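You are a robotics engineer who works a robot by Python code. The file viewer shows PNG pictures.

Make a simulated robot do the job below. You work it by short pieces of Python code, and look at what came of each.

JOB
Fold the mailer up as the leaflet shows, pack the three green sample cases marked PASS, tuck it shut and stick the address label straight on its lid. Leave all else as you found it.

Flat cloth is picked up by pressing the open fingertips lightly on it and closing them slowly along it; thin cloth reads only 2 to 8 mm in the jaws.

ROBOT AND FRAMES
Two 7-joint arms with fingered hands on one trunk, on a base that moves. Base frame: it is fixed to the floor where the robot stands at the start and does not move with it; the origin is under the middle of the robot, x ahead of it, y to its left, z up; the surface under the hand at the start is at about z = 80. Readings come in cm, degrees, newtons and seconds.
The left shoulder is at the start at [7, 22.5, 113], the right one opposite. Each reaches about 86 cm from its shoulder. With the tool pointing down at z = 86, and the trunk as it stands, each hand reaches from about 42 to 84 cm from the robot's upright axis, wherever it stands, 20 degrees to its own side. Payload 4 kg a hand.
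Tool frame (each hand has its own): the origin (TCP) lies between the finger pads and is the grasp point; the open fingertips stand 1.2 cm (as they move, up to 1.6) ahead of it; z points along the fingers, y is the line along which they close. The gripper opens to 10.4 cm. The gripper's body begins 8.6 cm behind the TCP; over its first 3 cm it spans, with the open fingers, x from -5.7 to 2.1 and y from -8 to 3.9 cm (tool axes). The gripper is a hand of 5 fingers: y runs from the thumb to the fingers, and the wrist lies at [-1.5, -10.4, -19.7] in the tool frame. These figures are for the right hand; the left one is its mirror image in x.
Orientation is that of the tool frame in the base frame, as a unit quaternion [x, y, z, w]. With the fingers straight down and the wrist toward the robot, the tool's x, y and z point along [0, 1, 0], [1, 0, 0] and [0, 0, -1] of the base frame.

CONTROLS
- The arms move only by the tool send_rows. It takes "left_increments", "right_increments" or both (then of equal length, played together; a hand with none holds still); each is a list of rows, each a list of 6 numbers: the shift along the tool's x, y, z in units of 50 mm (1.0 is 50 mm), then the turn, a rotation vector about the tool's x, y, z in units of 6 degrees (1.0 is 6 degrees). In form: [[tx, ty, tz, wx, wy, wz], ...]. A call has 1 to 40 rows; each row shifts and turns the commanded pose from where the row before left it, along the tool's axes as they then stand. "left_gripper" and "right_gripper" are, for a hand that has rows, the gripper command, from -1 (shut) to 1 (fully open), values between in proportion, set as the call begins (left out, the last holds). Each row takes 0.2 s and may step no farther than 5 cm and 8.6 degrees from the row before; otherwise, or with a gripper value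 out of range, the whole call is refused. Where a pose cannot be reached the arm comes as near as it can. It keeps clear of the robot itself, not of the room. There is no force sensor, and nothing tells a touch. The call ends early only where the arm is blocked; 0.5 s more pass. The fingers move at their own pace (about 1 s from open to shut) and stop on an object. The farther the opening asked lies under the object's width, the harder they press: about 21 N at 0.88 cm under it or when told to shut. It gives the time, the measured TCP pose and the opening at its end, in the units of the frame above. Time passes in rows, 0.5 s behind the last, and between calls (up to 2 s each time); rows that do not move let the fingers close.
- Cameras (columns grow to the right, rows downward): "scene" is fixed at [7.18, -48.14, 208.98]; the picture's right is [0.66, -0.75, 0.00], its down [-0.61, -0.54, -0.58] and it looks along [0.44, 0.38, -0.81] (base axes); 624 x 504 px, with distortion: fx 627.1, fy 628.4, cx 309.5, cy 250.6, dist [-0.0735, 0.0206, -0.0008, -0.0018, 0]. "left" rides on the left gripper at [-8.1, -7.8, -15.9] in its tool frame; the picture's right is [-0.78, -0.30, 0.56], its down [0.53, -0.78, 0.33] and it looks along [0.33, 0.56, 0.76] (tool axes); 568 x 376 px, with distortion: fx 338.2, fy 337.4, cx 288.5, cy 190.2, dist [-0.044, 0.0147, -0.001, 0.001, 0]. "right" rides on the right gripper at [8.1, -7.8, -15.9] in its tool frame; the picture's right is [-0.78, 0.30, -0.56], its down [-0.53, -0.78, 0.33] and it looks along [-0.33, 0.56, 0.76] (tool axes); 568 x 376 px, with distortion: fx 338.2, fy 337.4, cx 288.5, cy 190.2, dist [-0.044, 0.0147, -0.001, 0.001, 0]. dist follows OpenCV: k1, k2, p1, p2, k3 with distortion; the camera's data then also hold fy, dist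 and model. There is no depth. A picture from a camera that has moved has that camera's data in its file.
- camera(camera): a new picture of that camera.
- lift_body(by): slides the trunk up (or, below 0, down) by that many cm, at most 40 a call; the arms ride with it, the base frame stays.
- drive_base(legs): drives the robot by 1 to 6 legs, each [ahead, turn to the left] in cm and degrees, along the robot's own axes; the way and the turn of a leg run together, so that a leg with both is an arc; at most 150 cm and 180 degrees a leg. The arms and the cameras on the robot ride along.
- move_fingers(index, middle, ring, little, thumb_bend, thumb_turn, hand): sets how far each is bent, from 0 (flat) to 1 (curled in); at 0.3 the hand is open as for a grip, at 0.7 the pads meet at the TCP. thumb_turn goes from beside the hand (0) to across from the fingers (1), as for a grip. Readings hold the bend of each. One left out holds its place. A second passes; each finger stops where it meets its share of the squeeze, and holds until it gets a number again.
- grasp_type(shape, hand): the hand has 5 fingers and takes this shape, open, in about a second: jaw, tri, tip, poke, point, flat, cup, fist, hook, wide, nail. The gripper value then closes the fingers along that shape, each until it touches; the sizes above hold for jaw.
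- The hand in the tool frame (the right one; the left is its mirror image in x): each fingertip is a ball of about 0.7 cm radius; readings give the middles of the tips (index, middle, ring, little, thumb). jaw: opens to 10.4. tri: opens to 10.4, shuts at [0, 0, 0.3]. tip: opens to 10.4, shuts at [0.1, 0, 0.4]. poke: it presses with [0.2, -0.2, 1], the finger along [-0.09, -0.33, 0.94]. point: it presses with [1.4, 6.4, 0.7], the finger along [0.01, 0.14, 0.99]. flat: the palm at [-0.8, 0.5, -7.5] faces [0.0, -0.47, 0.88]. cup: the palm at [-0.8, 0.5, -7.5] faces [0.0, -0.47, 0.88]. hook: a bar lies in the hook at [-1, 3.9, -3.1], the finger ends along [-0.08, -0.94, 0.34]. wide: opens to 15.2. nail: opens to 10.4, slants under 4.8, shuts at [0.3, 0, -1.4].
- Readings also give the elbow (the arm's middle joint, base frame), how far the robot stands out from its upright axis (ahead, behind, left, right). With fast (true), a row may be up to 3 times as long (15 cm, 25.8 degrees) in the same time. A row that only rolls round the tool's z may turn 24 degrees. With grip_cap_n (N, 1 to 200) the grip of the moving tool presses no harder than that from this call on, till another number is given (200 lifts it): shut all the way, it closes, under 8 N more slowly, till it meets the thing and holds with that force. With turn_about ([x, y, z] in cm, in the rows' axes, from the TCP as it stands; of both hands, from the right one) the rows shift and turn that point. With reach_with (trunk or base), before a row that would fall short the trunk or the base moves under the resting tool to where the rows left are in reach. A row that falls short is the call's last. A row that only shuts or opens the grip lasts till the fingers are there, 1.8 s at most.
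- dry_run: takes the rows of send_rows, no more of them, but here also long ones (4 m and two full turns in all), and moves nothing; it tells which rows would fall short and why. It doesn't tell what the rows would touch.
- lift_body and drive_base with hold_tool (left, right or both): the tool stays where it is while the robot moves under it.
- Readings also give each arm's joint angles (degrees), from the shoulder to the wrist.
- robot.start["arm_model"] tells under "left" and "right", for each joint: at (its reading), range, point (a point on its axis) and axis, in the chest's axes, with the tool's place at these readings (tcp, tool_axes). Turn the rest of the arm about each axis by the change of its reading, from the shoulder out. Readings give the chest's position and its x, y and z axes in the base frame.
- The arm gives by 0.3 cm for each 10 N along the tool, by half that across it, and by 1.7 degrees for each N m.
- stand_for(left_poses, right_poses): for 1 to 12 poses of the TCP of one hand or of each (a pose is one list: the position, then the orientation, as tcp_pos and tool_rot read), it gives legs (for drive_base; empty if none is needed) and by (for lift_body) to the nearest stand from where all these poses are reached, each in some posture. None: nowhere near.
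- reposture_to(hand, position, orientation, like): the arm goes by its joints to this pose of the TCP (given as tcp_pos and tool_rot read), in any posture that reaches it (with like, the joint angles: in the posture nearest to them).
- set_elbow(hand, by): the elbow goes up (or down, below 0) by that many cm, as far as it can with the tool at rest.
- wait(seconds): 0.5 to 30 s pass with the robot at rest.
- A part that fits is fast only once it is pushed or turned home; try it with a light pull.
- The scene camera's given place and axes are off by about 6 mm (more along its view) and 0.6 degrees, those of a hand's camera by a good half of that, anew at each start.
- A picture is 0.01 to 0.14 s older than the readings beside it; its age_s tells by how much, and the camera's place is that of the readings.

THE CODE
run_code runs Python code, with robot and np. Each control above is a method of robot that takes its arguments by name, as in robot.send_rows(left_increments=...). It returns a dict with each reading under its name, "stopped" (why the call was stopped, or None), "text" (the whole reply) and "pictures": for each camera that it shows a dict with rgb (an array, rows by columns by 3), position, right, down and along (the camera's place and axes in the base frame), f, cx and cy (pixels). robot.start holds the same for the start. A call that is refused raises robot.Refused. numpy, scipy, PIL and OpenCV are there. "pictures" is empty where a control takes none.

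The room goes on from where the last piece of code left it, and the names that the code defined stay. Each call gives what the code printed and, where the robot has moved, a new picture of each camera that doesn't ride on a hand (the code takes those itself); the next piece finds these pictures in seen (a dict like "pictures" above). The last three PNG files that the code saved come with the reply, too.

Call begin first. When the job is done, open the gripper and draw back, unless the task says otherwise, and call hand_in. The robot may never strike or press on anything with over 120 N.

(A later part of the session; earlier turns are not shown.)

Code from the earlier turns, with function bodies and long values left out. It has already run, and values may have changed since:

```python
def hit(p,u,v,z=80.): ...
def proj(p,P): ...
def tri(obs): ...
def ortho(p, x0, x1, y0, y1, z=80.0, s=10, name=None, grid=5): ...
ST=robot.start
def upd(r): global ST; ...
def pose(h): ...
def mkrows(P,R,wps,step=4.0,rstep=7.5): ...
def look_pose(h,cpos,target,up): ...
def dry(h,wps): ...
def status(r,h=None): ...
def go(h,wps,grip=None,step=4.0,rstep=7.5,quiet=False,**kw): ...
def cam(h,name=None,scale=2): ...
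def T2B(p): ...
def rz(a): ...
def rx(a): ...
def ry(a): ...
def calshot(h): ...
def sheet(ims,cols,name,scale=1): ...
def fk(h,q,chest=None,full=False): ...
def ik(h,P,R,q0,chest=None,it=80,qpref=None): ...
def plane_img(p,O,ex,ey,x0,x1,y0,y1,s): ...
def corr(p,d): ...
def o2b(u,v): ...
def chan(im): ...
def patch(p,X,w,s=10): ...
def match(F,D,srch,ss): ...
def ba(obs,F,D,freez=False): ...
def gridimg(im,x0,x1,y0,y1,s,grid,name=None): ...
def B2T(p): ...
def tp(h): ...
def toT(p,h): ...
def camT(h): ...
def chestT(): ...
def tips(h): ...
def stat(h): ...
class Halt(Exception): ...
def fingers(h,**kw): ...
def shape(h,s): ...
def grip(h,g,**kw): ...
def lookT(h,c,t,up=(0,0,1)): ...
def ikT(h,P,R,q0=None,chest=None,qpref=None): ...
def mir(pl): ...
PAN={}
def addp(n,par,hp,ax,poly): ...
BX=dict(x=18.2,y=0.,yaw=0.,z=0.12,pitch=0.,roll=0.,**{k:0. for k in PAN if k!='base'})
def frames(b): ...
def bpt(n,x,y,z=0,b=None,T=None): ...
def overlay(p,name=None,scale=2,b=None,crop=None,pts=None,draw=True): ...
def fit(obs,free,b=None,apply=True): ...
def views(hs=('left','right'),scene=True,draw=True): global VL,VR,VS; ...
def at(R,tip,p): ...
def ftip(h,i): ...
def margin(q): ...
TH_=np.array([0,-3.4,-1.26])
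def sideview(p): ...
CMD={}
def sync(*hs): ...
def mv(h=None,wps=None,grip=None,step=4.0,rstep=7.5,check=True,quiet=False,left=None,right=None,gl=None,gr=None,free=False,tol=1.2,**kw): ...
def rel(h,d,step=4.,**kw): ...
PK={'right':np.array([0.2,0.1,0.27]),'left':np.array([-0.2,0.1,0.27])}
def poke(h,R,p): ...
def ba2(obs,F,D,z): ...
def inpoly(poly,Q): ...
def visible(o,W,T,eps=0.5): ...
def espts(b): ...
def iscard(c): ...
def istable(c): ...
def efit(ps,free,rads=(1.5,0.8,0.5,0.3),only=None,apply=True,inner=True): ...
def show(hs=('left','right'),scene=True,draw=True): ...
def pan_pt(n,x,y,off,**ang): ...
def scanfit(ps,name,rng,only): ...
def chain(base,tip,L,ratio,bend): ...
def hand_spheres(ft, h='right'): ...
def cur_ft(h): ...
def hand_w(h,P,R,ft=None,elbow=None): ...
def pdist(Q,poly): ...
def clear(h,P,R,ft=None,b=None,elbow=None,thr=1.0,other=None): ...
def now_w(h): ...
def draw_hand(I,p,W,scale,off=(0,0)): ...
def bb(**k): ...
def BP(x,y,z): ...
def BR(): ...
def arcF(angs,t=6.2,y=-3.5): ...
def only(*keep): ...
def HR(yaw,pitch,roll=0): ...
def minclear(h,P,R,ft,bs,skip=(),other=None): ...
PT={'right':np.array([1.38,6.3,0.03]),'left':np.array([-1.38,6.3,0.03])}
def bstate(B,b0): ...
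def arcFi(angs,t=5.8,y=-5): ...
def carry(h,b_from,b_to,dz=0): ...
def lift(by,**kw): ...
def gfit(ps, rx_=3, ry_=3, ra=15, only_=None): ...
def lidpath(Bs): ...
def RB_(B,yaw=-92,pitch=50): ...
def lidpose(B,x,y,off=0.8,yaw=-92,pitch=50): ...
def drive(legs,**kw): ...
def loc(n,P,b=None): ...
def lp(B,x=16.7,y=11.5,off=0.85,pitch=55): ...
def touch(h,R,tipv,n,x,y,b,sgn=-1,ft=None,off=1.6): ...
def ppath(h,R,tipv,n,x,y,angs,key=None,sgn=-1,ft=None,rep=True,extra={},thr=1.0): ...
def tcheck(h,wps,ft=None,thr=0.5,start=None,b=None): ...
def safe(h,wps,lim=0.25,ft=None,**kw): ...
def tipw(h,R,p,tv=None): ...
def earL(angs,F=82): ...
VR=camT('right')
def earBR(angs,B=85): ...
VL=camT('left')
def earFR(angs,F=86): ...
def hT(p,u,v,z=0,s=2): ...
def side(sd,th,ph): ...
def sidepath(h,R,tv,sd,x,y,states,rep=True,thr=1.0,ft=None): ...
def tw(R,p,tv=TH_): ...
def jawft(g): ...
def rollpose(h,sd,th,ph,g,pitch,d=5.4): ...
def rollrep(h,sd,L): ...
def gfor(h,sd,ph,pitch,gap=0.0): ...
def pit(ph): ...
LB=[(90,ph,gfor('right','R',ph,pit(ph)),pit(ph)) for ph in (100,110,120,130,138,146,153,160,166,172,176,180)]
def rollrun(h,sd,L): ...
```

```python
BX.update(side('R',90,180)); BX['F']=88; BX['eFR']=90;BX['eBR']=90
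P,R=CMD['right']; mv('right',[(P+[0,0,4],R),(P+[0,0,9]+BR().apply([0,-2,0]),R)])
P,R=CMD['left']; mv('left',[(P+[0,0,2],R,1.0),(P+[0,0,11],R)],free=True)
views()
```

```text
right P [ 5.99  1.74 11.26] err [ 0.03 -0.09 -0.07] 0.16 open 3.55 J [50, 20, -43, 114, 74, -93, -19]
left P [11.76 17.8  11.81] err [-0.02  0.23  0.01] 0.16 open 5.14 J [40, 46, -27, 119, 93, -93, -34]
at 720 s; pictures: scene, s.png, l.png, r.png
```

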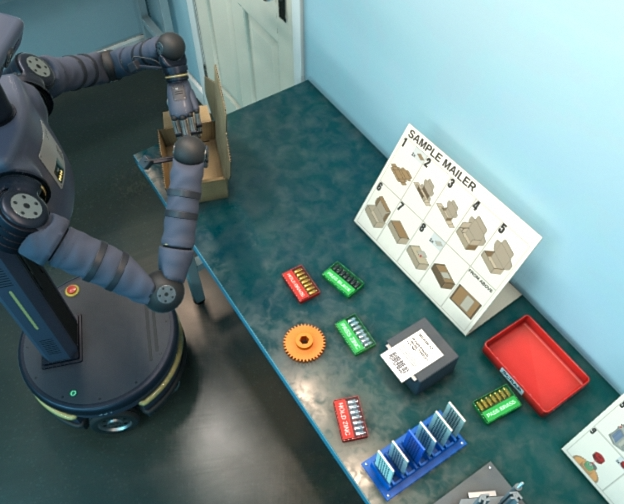

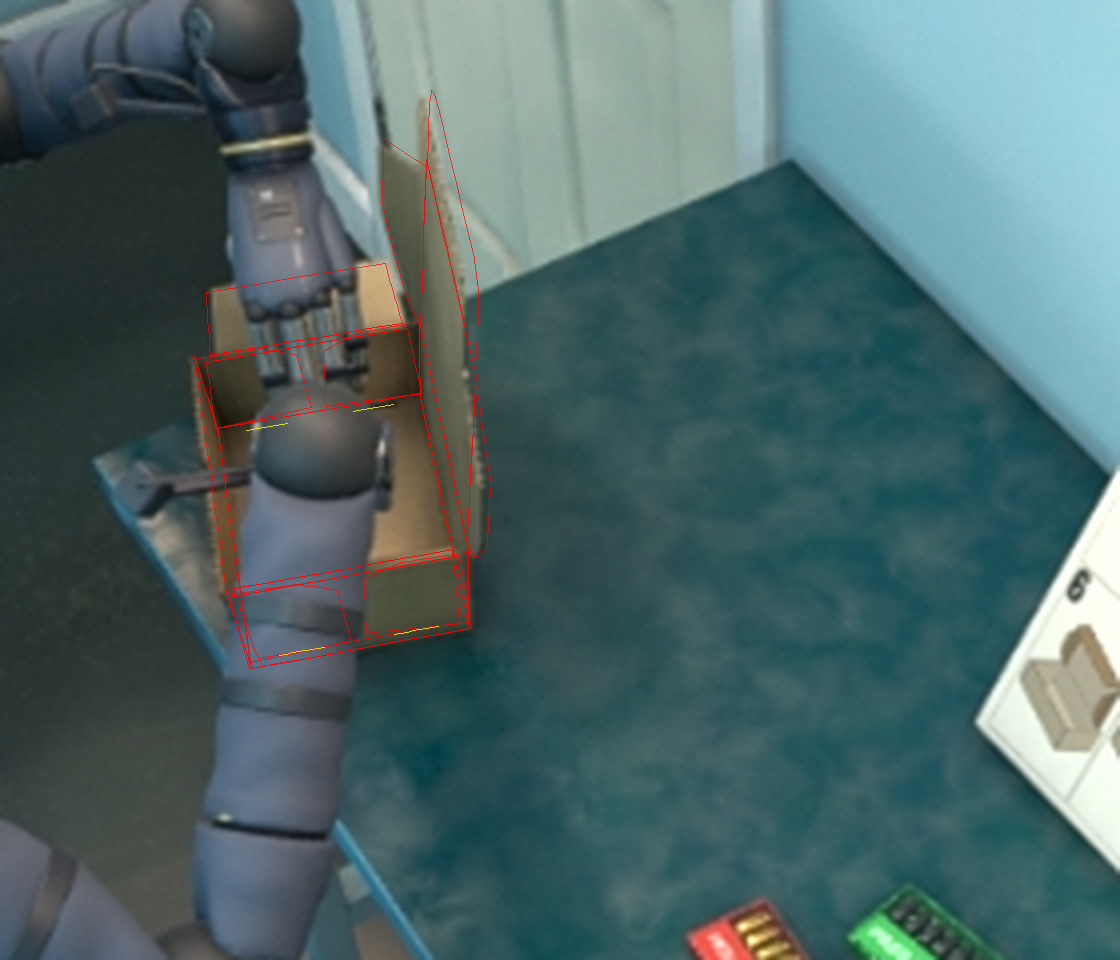

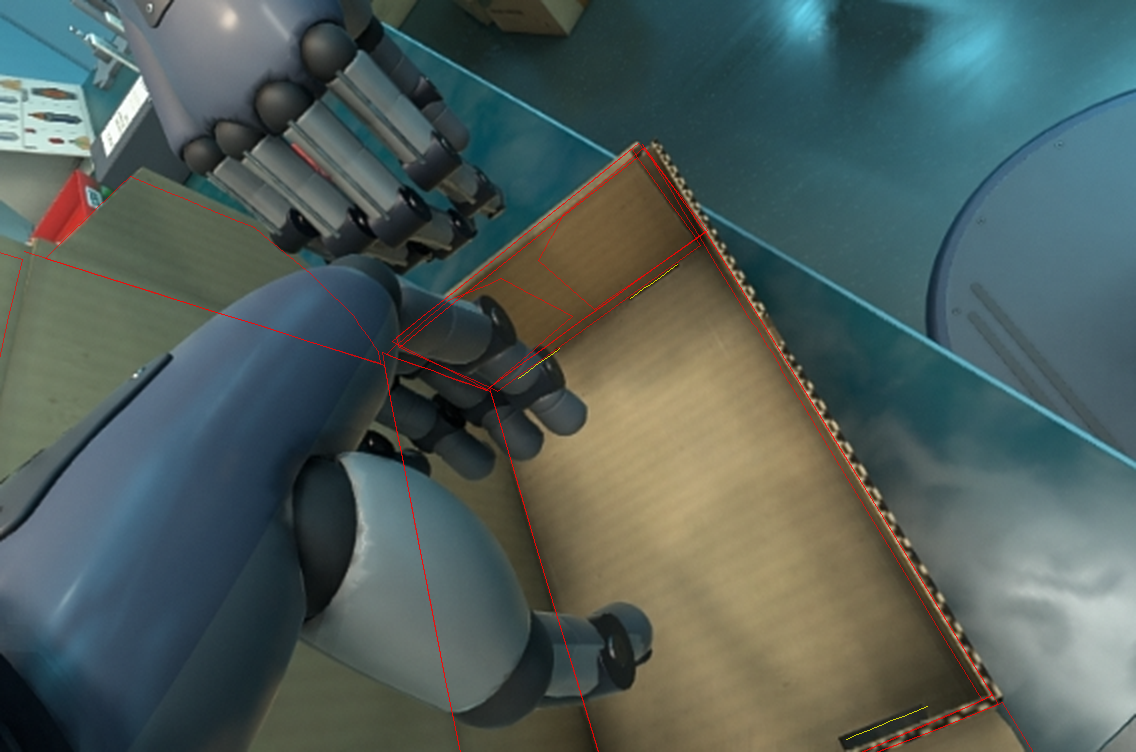

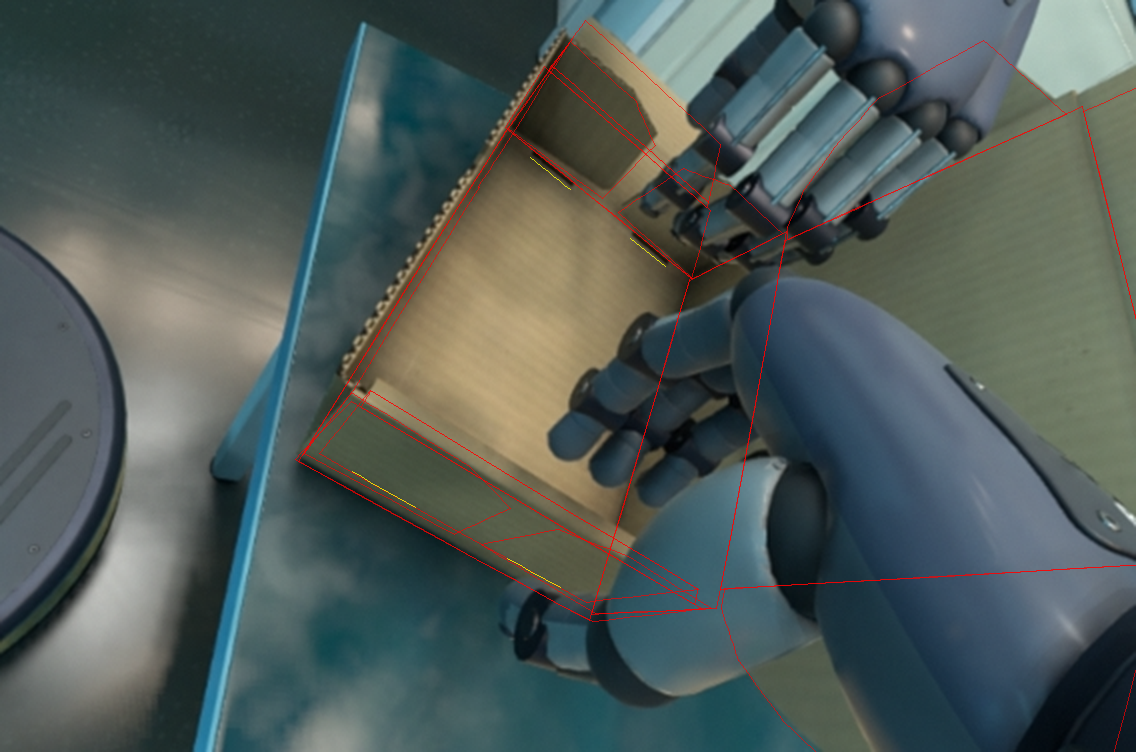

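```python
efit([VL,VR,VS],['x','y','yaw','F','B','lid','fL','fR','eFL','eBL'],rads=(0.8,0.5,0.3))
print({k:v[3] for k,v in PAN.items() if k in('fL','iL','oL','tuck','eBL','lid','F')})
def panclear(b,n1,n2):
    T=frames(b); poly=np.array(PAN[n1][3],float); pts=[]
    for a,c in zip(poly,np.roll(poly,-1,0)):
        pts+=[a+(c-a)*t for t in np.linspace(0,1,30)]
    W=np.array([bpt(n1,p[0],p[1],T=T) for p in pts]); Rm,t=T[n2]; L=(W-t)@Rm
    d=pdist(L,PAN[n2][3]); i=d.argmin(); return round(d[i],2),L[i].round(2)
for th,ph in [(0,0),(18,17),(34,25),(46,27),(52,28),(62,28),(70,30),(78,35),(87,41),(90,60),(90,80),(90,100)]:
    b=bb(**side('L',th,ph)); print(th,ph,panclear(b,'iL','fL'),panclear(b,'oL','fL'))
views()
```

```text
{'x': 11.52, 'y': 13.93, 'yaw': -20.02, 'F': 85.5, 'B': 83.01, 'lid': -1.0, 'fL': 21.52, 'fR': 3.89, 'eFL': 84.13, 'eBL': 100.99} n [209, 152, 244] med 0.81
{'F': array([[ -7.4 , -11.3 ,   0.  ],
       [-14.75, -11.3 ,   0.  ],
       [-14.75,  -1.  ,   0.  ],
       [-13.75,   0.  ,   0.  ],
       [-14.75,   1.  ,   0.  ],
       [-14.75,  11.3 ,   0.  ],
       [ -7.4 ,  11.3 ,   0.  ]]), 'lid': array([[ 14.8, -10.5,   0. ],
       [ 29.3, -10.5,   0. ],
       [ 29.3,  10.5,   0. ],
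       [ 14.8,  10.5,   0. ]]), 'tuck': array([[ 29.3 , -10.1 ,   0.  ],
       [ 34.  , -10.1 ,   0.  ],
       [ 35.6 ,  -9.4 ,   0.  ],
       [ 36.25,  -7.8 ,   0.  ],
       [ 36.25,   7.8 ,   0.  ],
       [ 35.6 ,   9.4 ,   0.  ],
       [ 34.  ,  10.1 ,   0.  ],
       [ 29.3 ,  10.1 ,   0.  ]]), 'eBL': array([[ 7.7 , 11.3 ,  0.  ],
       [ 7.7 , 18.2 ,  0.  ],
       [12.95, 18.2 ,  0.  ],
       [14.25, 15.8 ,  0.  ],
       [14.55, 11.3 ,  0.  ]]), 'oL': array([[-7.55, 11.6 ,  0.  ],
       [-7.55, 18.85,  0.  ],
       [ 7.55, 18.85,  0.  ],
       [ 7.55, 11.6 ,  0.  ]]), 'iL': array([[-7.2 , 19.5 ,  0.  ],
       [-6.87, 26.65,  0.  ],
       [ 6.87, 26.65,  0.  ],
       [ 7.2 , 19.5 ,  0.  ]]), 'fL': array([[15.  , 10.5 ,  0.  ],
       [15.  , 11.3 ,  0.  ],
       [16.2 , 13.3 ,  0.  ],
       [18.3 , 15.2 ,  0.  ],
       [21.05, 16.95,  0.  ],
       [26.45, 16.95,  0.  ],
       [28.7 , 10.5 ,  0.  ]])}
0 0 (np.float64(10.94), array([ 7.37, 18.9 , -3.24])) (np.float64(7.61), array([ 7.42, 11.42, -0.66]))
18 17 (np.float64(8.72), array([ 9.88, 18.63, -2.76])) (np.float64(7.34), array([ 8.03, 13.22, -1.28]))
34 25 (np.float64(6.09), array([15.18, 19.92, -2.26])) (np.float64(6.5), array([ 9.91, 15.02, -1.71]))
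46 27 (np.float64(2.85), array([19.82, 19.25, -1.14])) (np.float64(5.09), array([12.59, 16.37, -1.84]))
52 28 (np.float64(1.19), array([20.55, 17.9 , -0.5 ])) (np.float64(4.33), array([13.08, 15.86, -1.56]))
62 28 (np.float64(0.06), array([18.7 , 15.52,  0.03])) (np.float64(3.12), array([13.76, 14.91, -1.08]))
70 30 (np.float64(0.23), array([16.91, 14.08,  0.21])) (np.float64(2.25), array([14.17, 14.08, -0.69]))
78 35 (np.float64(0.44), array([15.93, 12.99,  0.43])) (np.float64(1.48), array([14.44, 13.19, -0.3 ]))
87 41 (np.float64(0.67), array([15.16, 12.12,  0.61])) (np.float64(0.8), array([14.59, 12.14,  0.13]))
90 60 (np.float64(0.79), array([15.11, 11.64,  0.79])) (np.float64(0.65), array([14.6 , 11.79,  0.28]))
90 80 (np.float64(0.82), array([15.05, 11.55,  0.82])) (np.float64(0.65), array([14.6 , 11.79,  0.28]))
90 100 (np.float64(0.84), array([14.97, 11.48,  0.83])) (np.float64(0.65), array([14.6 , 11.79,  0.28]))
at 720 s; pictures: s.png, l.png, r.png
```

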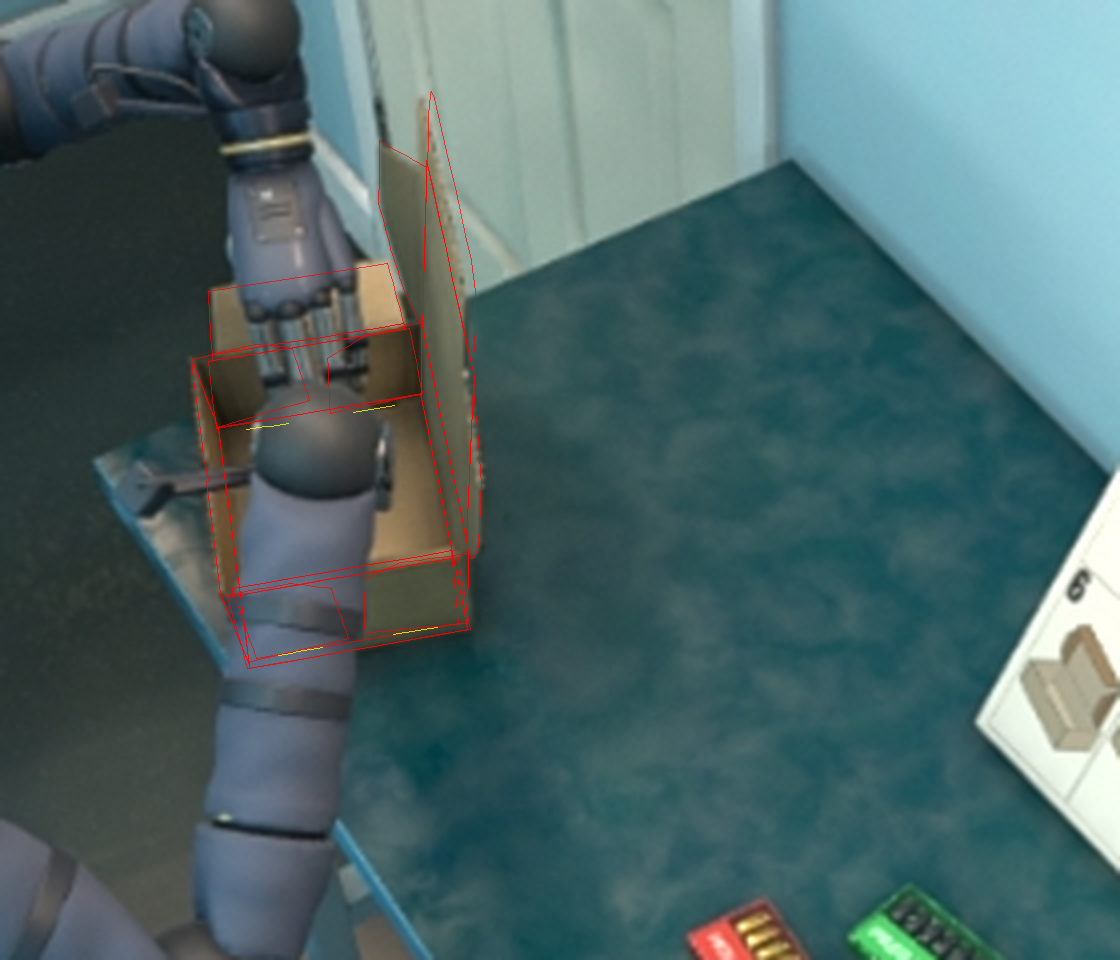

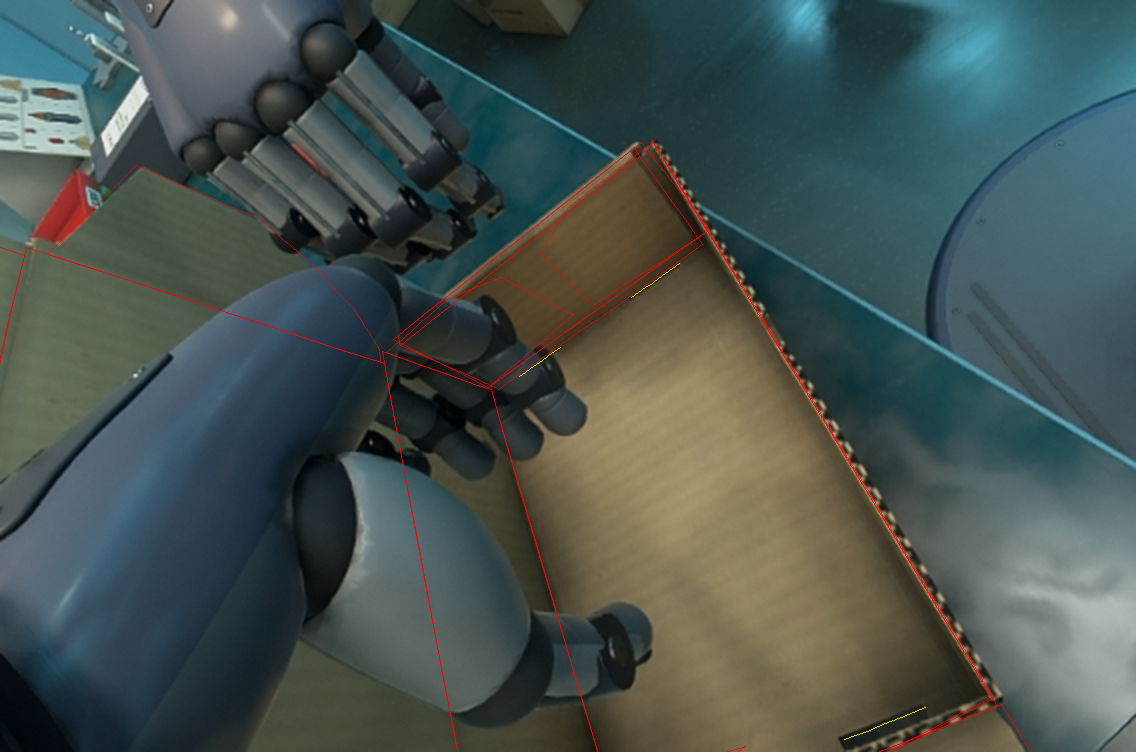

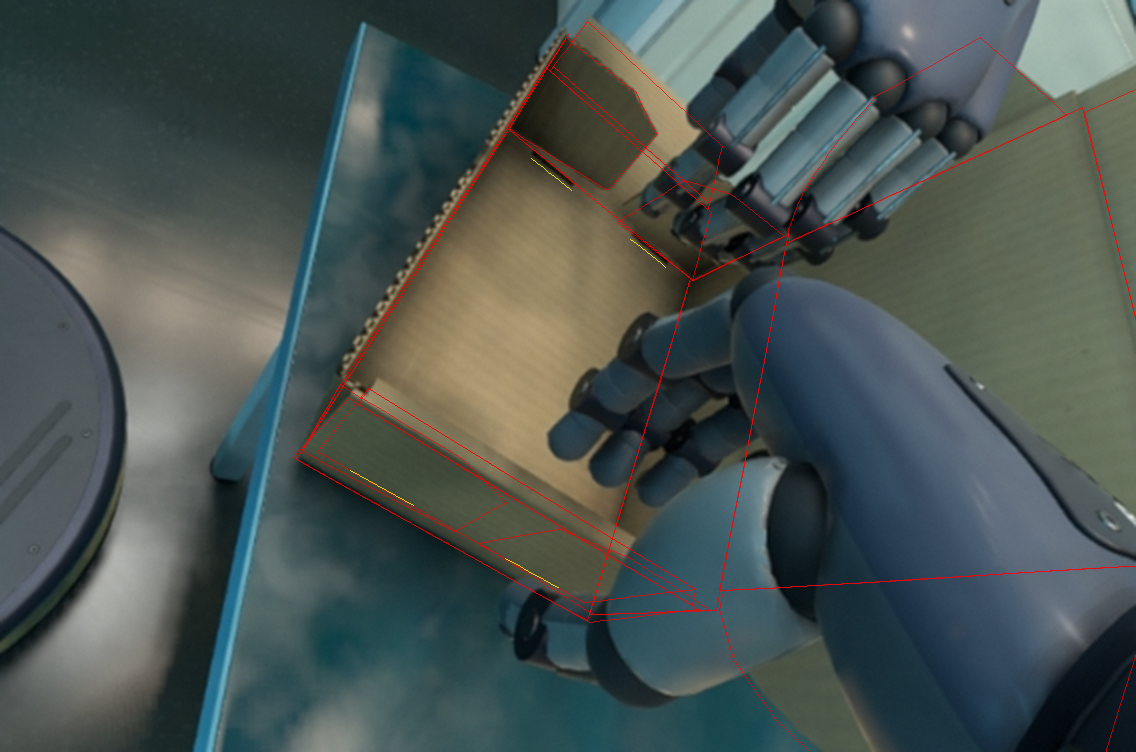

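```python
print(PK, PT, TH_)
BX['eBL']=96; BX['eFL']=87
Rl=BR()*HR(-60,35)
safe('left',[(BP(-2,10,15),CMD['left'][1]),(BP(-3,18,16),Rl)])
shape('left','poke')
Rh=BR()*HR(90,0)
safe('right',[(BP(-1,-3.5,12),Rh)],grip=0)
upd(robot.wait(seconds=1))
print(clear('right',BP(-1,-3.5,1.6),Rh,cur_ft('right'),thr=2.5))
views()
```

```text
{'right': array([0.2 , 0.1 , 0.27]), 'left': array([-0.2 ,  0.1 ,  0.27])} {'right': array([1.38, 6.3 , 0.03]), 'left': array([-1.38,  6.3 ,  0.03])} [ 0.   -3.4  -1.26]
left P [14.85 31.97 15.83] err [-0.01  0.1  -0.17] 0.3 open 5.1 J [-11, 45, 37, 118, 113, -78, -48]
right P [ 9.52 10.93 11.88] err [ 0.13 -0.06 -0.12] 0.25 open 5.01 J [57, 8, -53, 104, 69, -88, -12]
{'idxT/base': 0.16, 'midT/base': 0.34, 'thbT/base': 0.35, 'idxT/table': 0.36, 'midT/table': 0.54, 'thbT/table': 0.55, 'rngT/base': 0.74, 'rngT/table': 0.94, 'mid/base': 1.48, 'idx/base': 1.58, 'mid/table': 1.68, 'idx/table': 1.78, 'litT/base': 1.93, 'rng/base': 2.04, 'litT/table': 2.13, 'thb/iR': 2.18, 'thb/sR': 2.22, 'rng/table': 2.24, 'thb/base': 2.4}
at 726 s; pictures: scene, s.png, l.png, r.png
```

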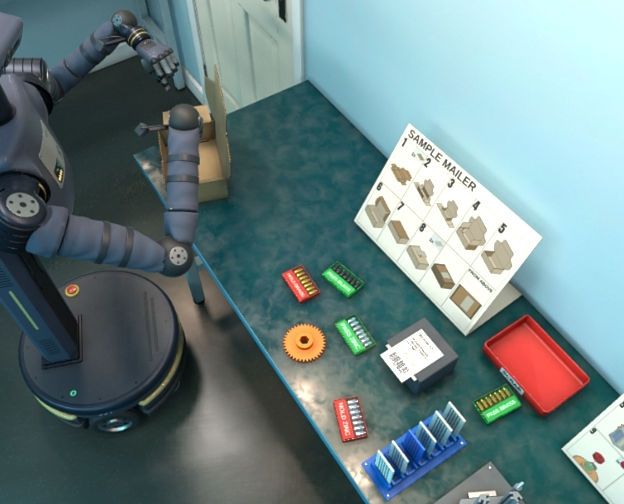

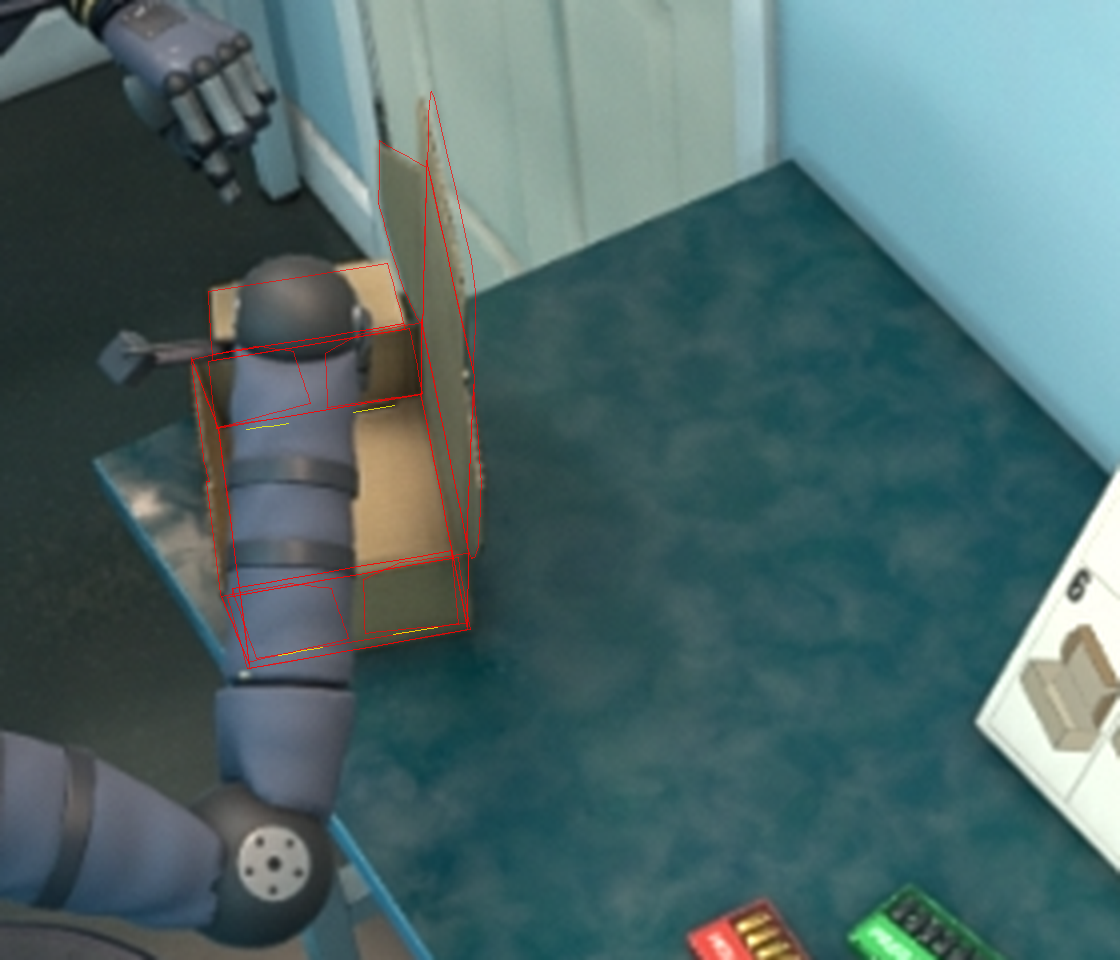

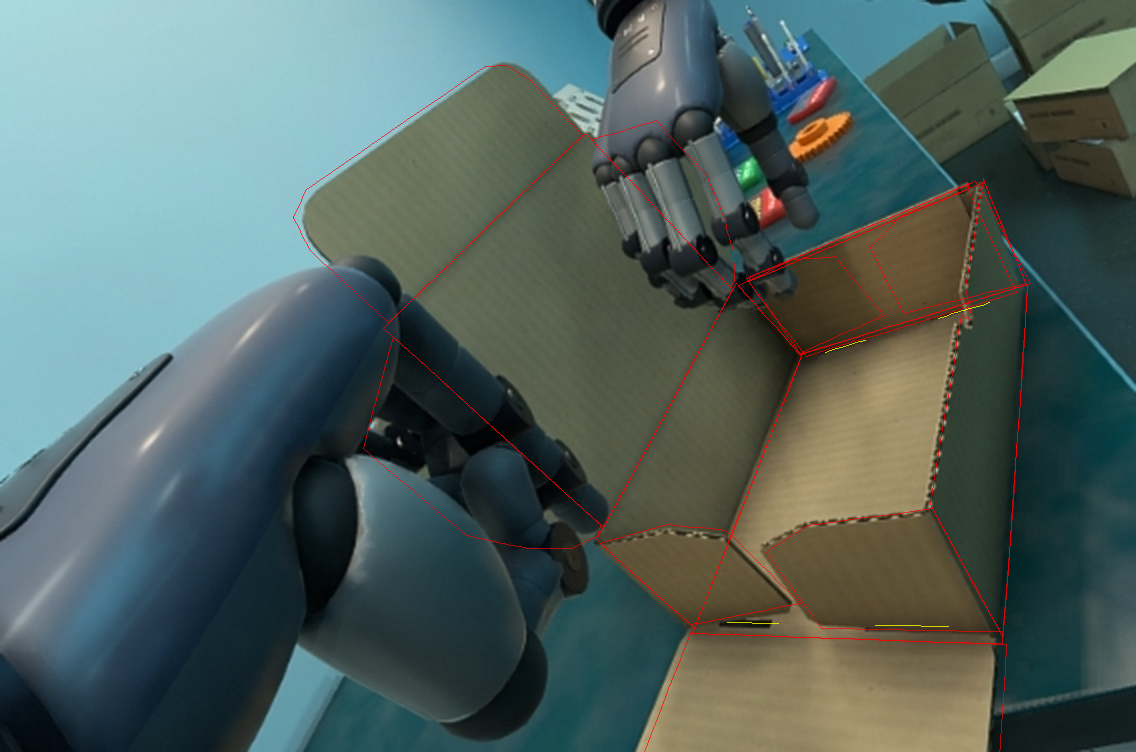

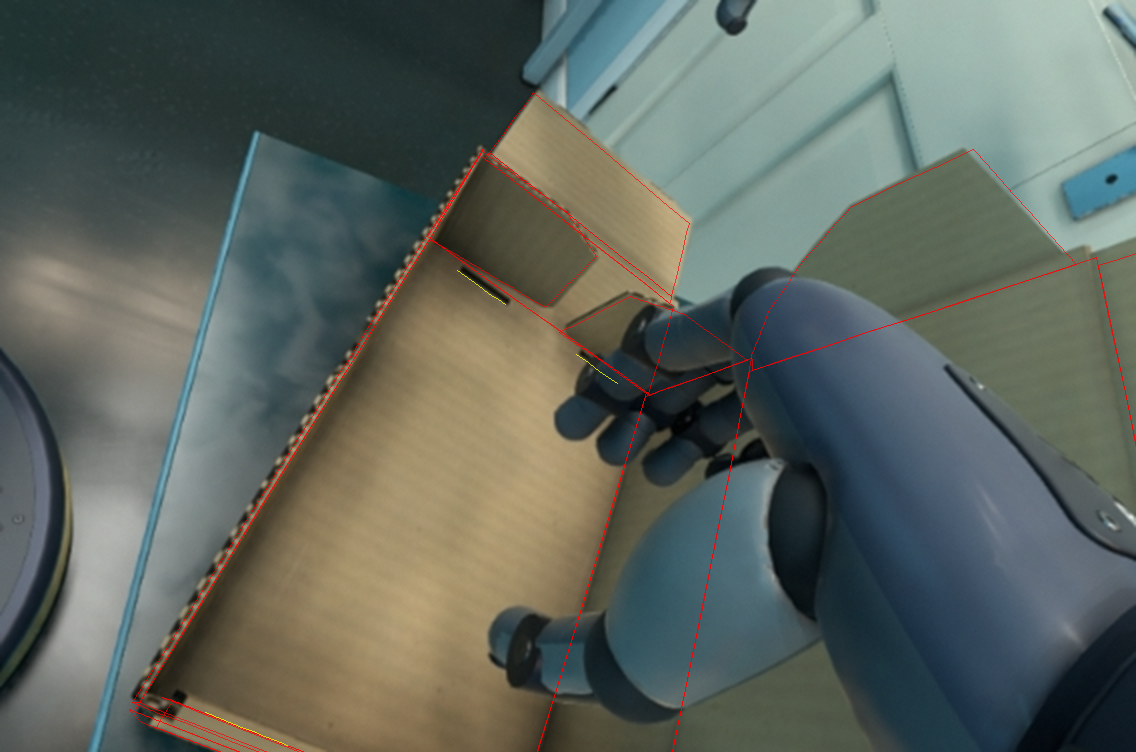

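```python
safe('right',[(BP(-1,1.5,11),Rh)],grip=0.5)
upd(robot.wait(seconds=1))
print(tcheck('right',[(BP(-1,1.5,2.2),Rh)],thr=1.5))
safe('right',[(BP(-1,1.5,2.3),Rh)])
mv('right',[(BP(-1,1.5,0.75),Rh,0.5)])
for yaw,pt in [(-30,40),(-40,45),(-20,45),(-45,55),(-30,55)]:
    print(yaw,pt,end=' '); pp=ppath('left',BR()*HR(yaw,pt),PK['left'],'fL',22.0,15.6,[35,21,10,0,-10],sgn=1)
```

```text
right P [11.16 15.68 10.85] err [ 0.06 -0.01 -0.15] 0.32 open 7.94 J [58, 1, -57, 98, 65, -86, -11]
{'midT/base': (0.87, 0, 1.0), 'idxT/base': (0.88, 0, 1.0), 'thbT/base': (0.94, 0, 1.0), 'midT/table': (1.07, 0, 1.0), 'idxT/table': (1.08, 0, 1.0), 'thbT/table': (1.14, 0, 1.0), 'rngT/base': (1.29, 0, 1.0), 'rngT/table': (1.49, 0, 1.0)}
right P [11.13 15.7   2.11] err [ 0.04  0.02 -0.19] 0.3 open 7.94 J [50, 4, -62, 95, 59, -77, -17]
right P [11.17 15.9   1.36] err [0.08 0.22 0.61] 0.62 open 7.85 J [49, 4, -62, 95, 58, -76, -17]
-30 40 fL margin 11.5 {'rng/fL': (-0.02, 35), 'idxT/fL': (0.0, -10), 'mid/fL': (0.0, 21), 'idx/fL': (0.61, -10)}
-40 45 fL margin 18.9 {'rng/fL': (-0.03, 35), 'idxT/fL': (0.0, 0), 'mid/fL': (-0.0, 21), 'idx/fL': (0.68, 0)}
-20 45 fL margin 7.5 {'idxT/fL': (-0.0, 10), 'mid/fL': (-0.0, 35), 'rng/fL': (0.55, 35), 'idx/fL': (0.7, 21)}
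-45 55 fL margin 27.2 {'idxT/fL': (-0.0, 10), 'mid/fL': (0.0, 35), 'rng/fL': (0.45, 35), 'idx/fL': (0.68, 21)}
-30 55 fL margin 16.9 {'idxT/fL': (0.0, 21), 'mid/fL': (-0.0, 35), 'idx/fL': (0.65, 35), 'rng/fL': (0.89, 35)}
at 730 s; pictures: scene
```

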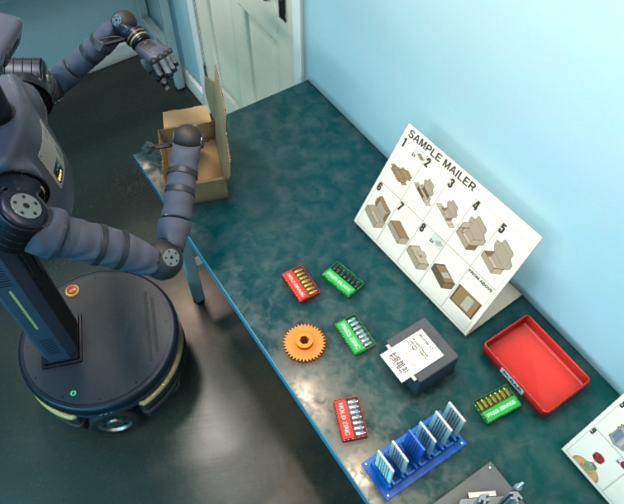

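```python
Rl=BR()*HR(-30,62)
pp=ppath('left',Rl,PK['left'],'fL',22.0,15.6,[38,21,10,0,-10,-20],sgn=1)
safe('left',[pp[0]])
mv('left',[(p,r,0.6) for p,r in pp[1:5]])
print('hold',(tp('right')[0]-CMD['right'][0]).round(2))
VS=camT('scene');VR=camT('right');VL=camT('left')
b=efit([VS,VR,VL],['B','lid','fL'],rads=(2.5,1.5,0.8,0.5))
views()
```

```text
fL margin 19.1 {'idxT/fL': (-0.0, 38), 'mid/fL': (0.27, 38), 'idx/fL': (0.57, 38)}
left P [21.5  25.35 15.16] err [ 0.01 -0.19  0.02] 0.31 open 0.0 J [-11, 16, 29, 125, 94, -47, -55]
left P [25.59 25.85 14.74] err [-0.07  0.06  0.14] 0.25 open 0.0 J [-4, 18, 27, 117, 95, -48, -58]
hold [0.01 0.08 0.68]
{'B': 86.78, 'lid': -9.3, 'fL': -7.48} n [249, 131, 21] med 0.77
at 735 s; pictures: scene, s.png, l.png, r.png
```

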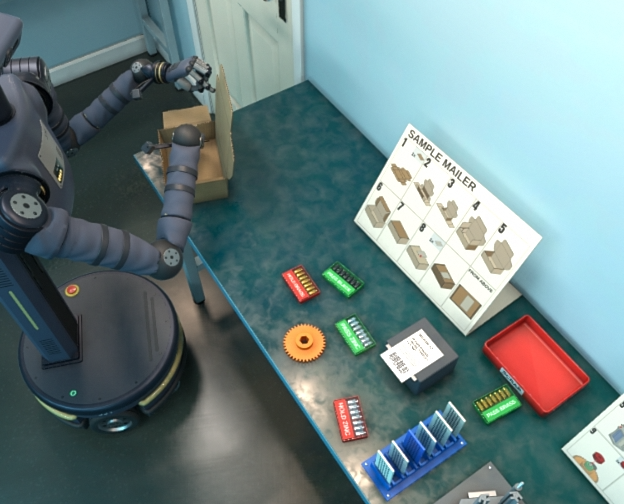

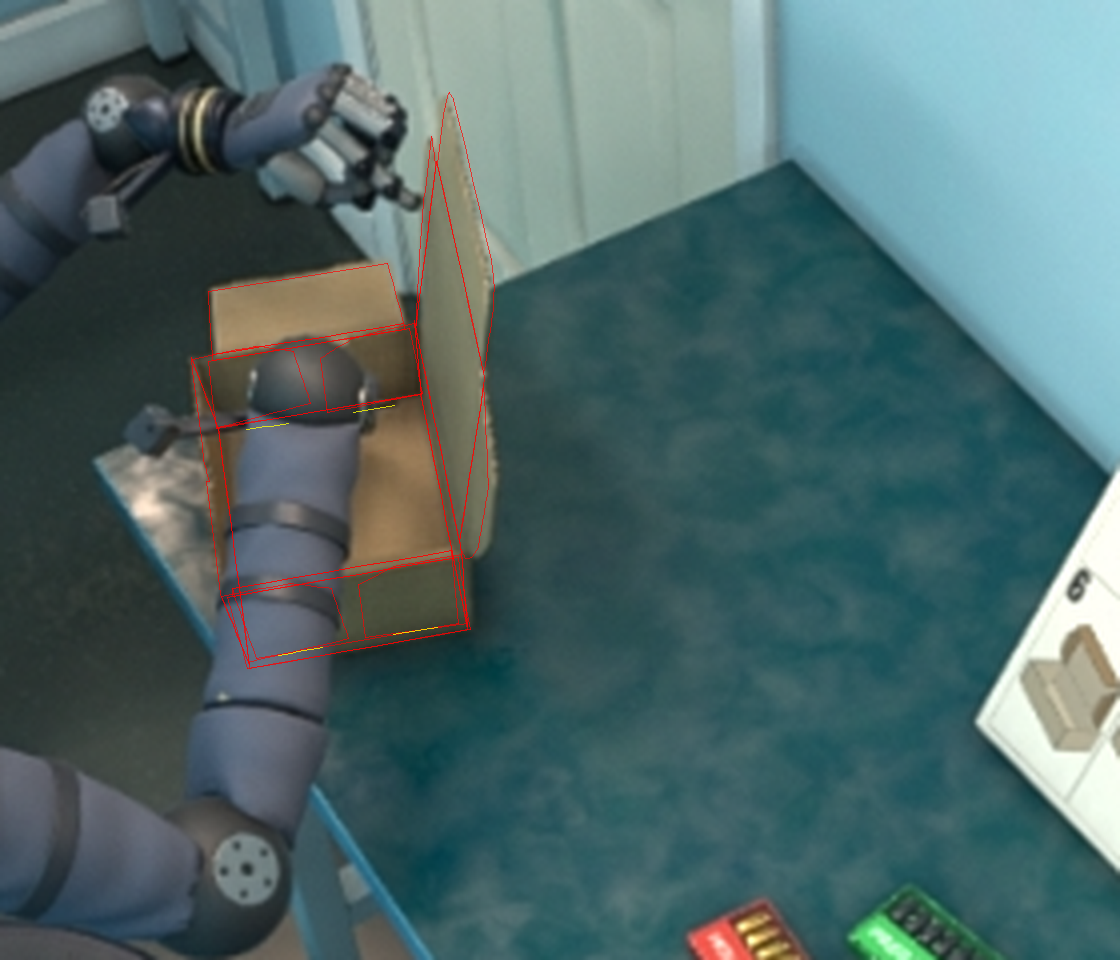

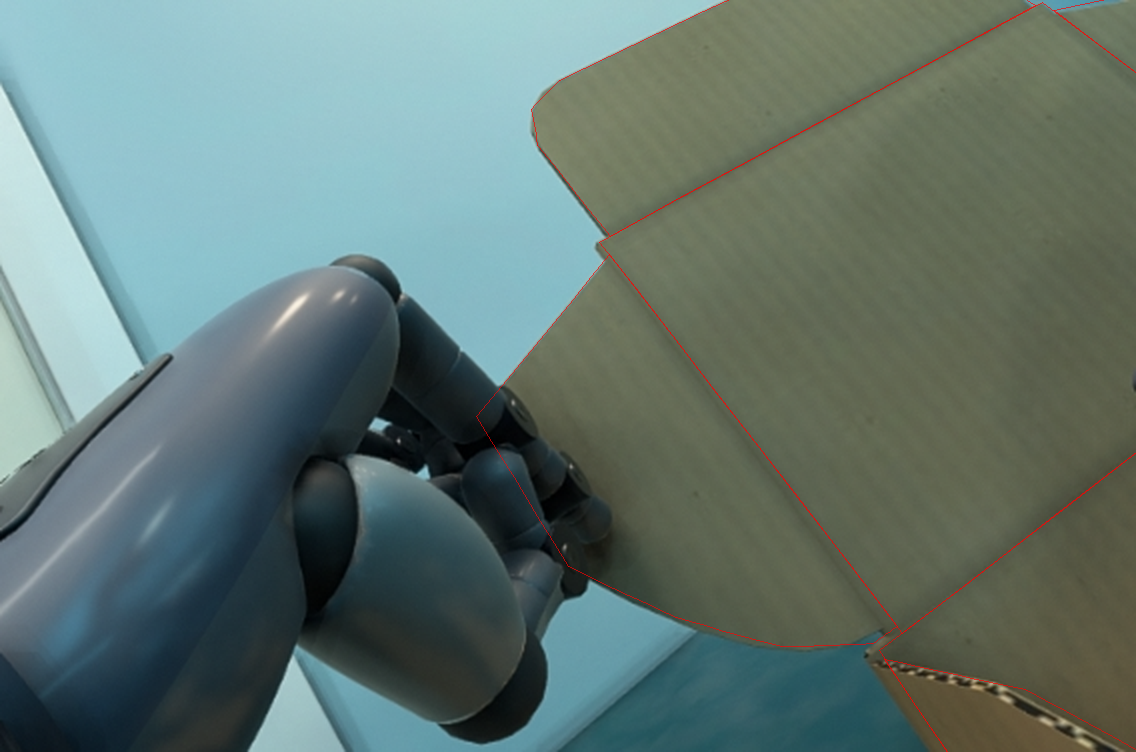

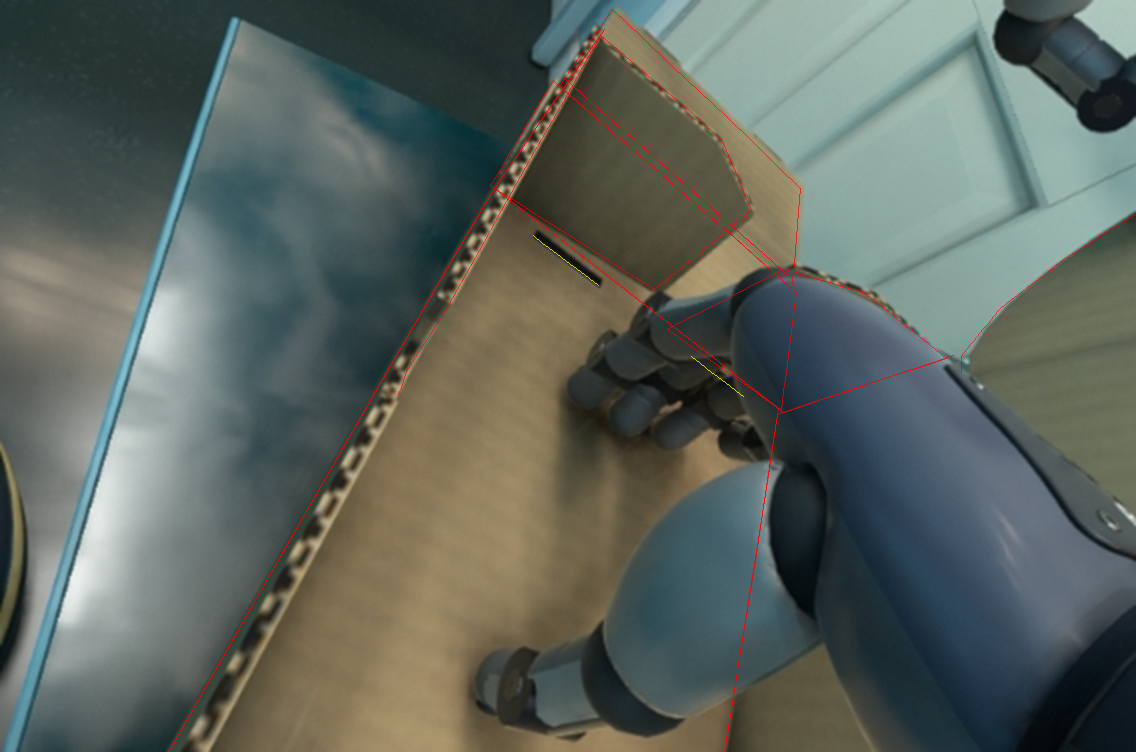

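```python
upd(robot.wait(seconds=12))
mv('left',[(p,r,1.0) for p,r in pp[3::-1]])
VS=camT('scene');VR=camT('right');VL=camT('left')
BX.update(lid=-3,fL=8)
b=efit([VS,VR,VL],['B','lid','fL','tuck'],rads=(1.5,0.8,0.5,0.3))
views()
for th,ph in [(46,27),(52,28),(56,28),(62,28),(70,30),(78,35),(87,41),(90,60)]:
    b=bb(**side('L',th,ph)); print(th,ph,panclear(b,'iL','fL'))
```

```text
left P [21.29 25.58 15.27] err [-0.2   0.04  0.13] 0.34 open 0.0 J [-11, 15, 29, 126, 94, -47, -56]
{'B': 91.7, 'lid': -16.37, 'fL': 10.61, 'tuck': 11.04} n [199, 102, 8] med 0.52
46 27 (np.float64(2.6), array([19.77, 19.21,  0.02]))
52 28 (np.float64(1.11), array([20.48, 17.78,  0.47]))
56 28 (np.float64(0.63), array([19.91, 16.71,  0.48]))
62 28 (np.float64(0.22), array([18.22, 15.28,  0.19]))
70 30 (np.float64(0.04), array([16.95, 13.81,  0.04]))
78 35 (np.float64(0.02), array([16.22, 12.6 ,  0.02]))
87 41 (np.float64(0.03), array([15.62, 11.5 ,  0.03]))
90 60 (np.float64(0.02), array([15.32, 11.08,  0.02]))
at 749 s; pictures: scene, s.png, l.png, r.png
```

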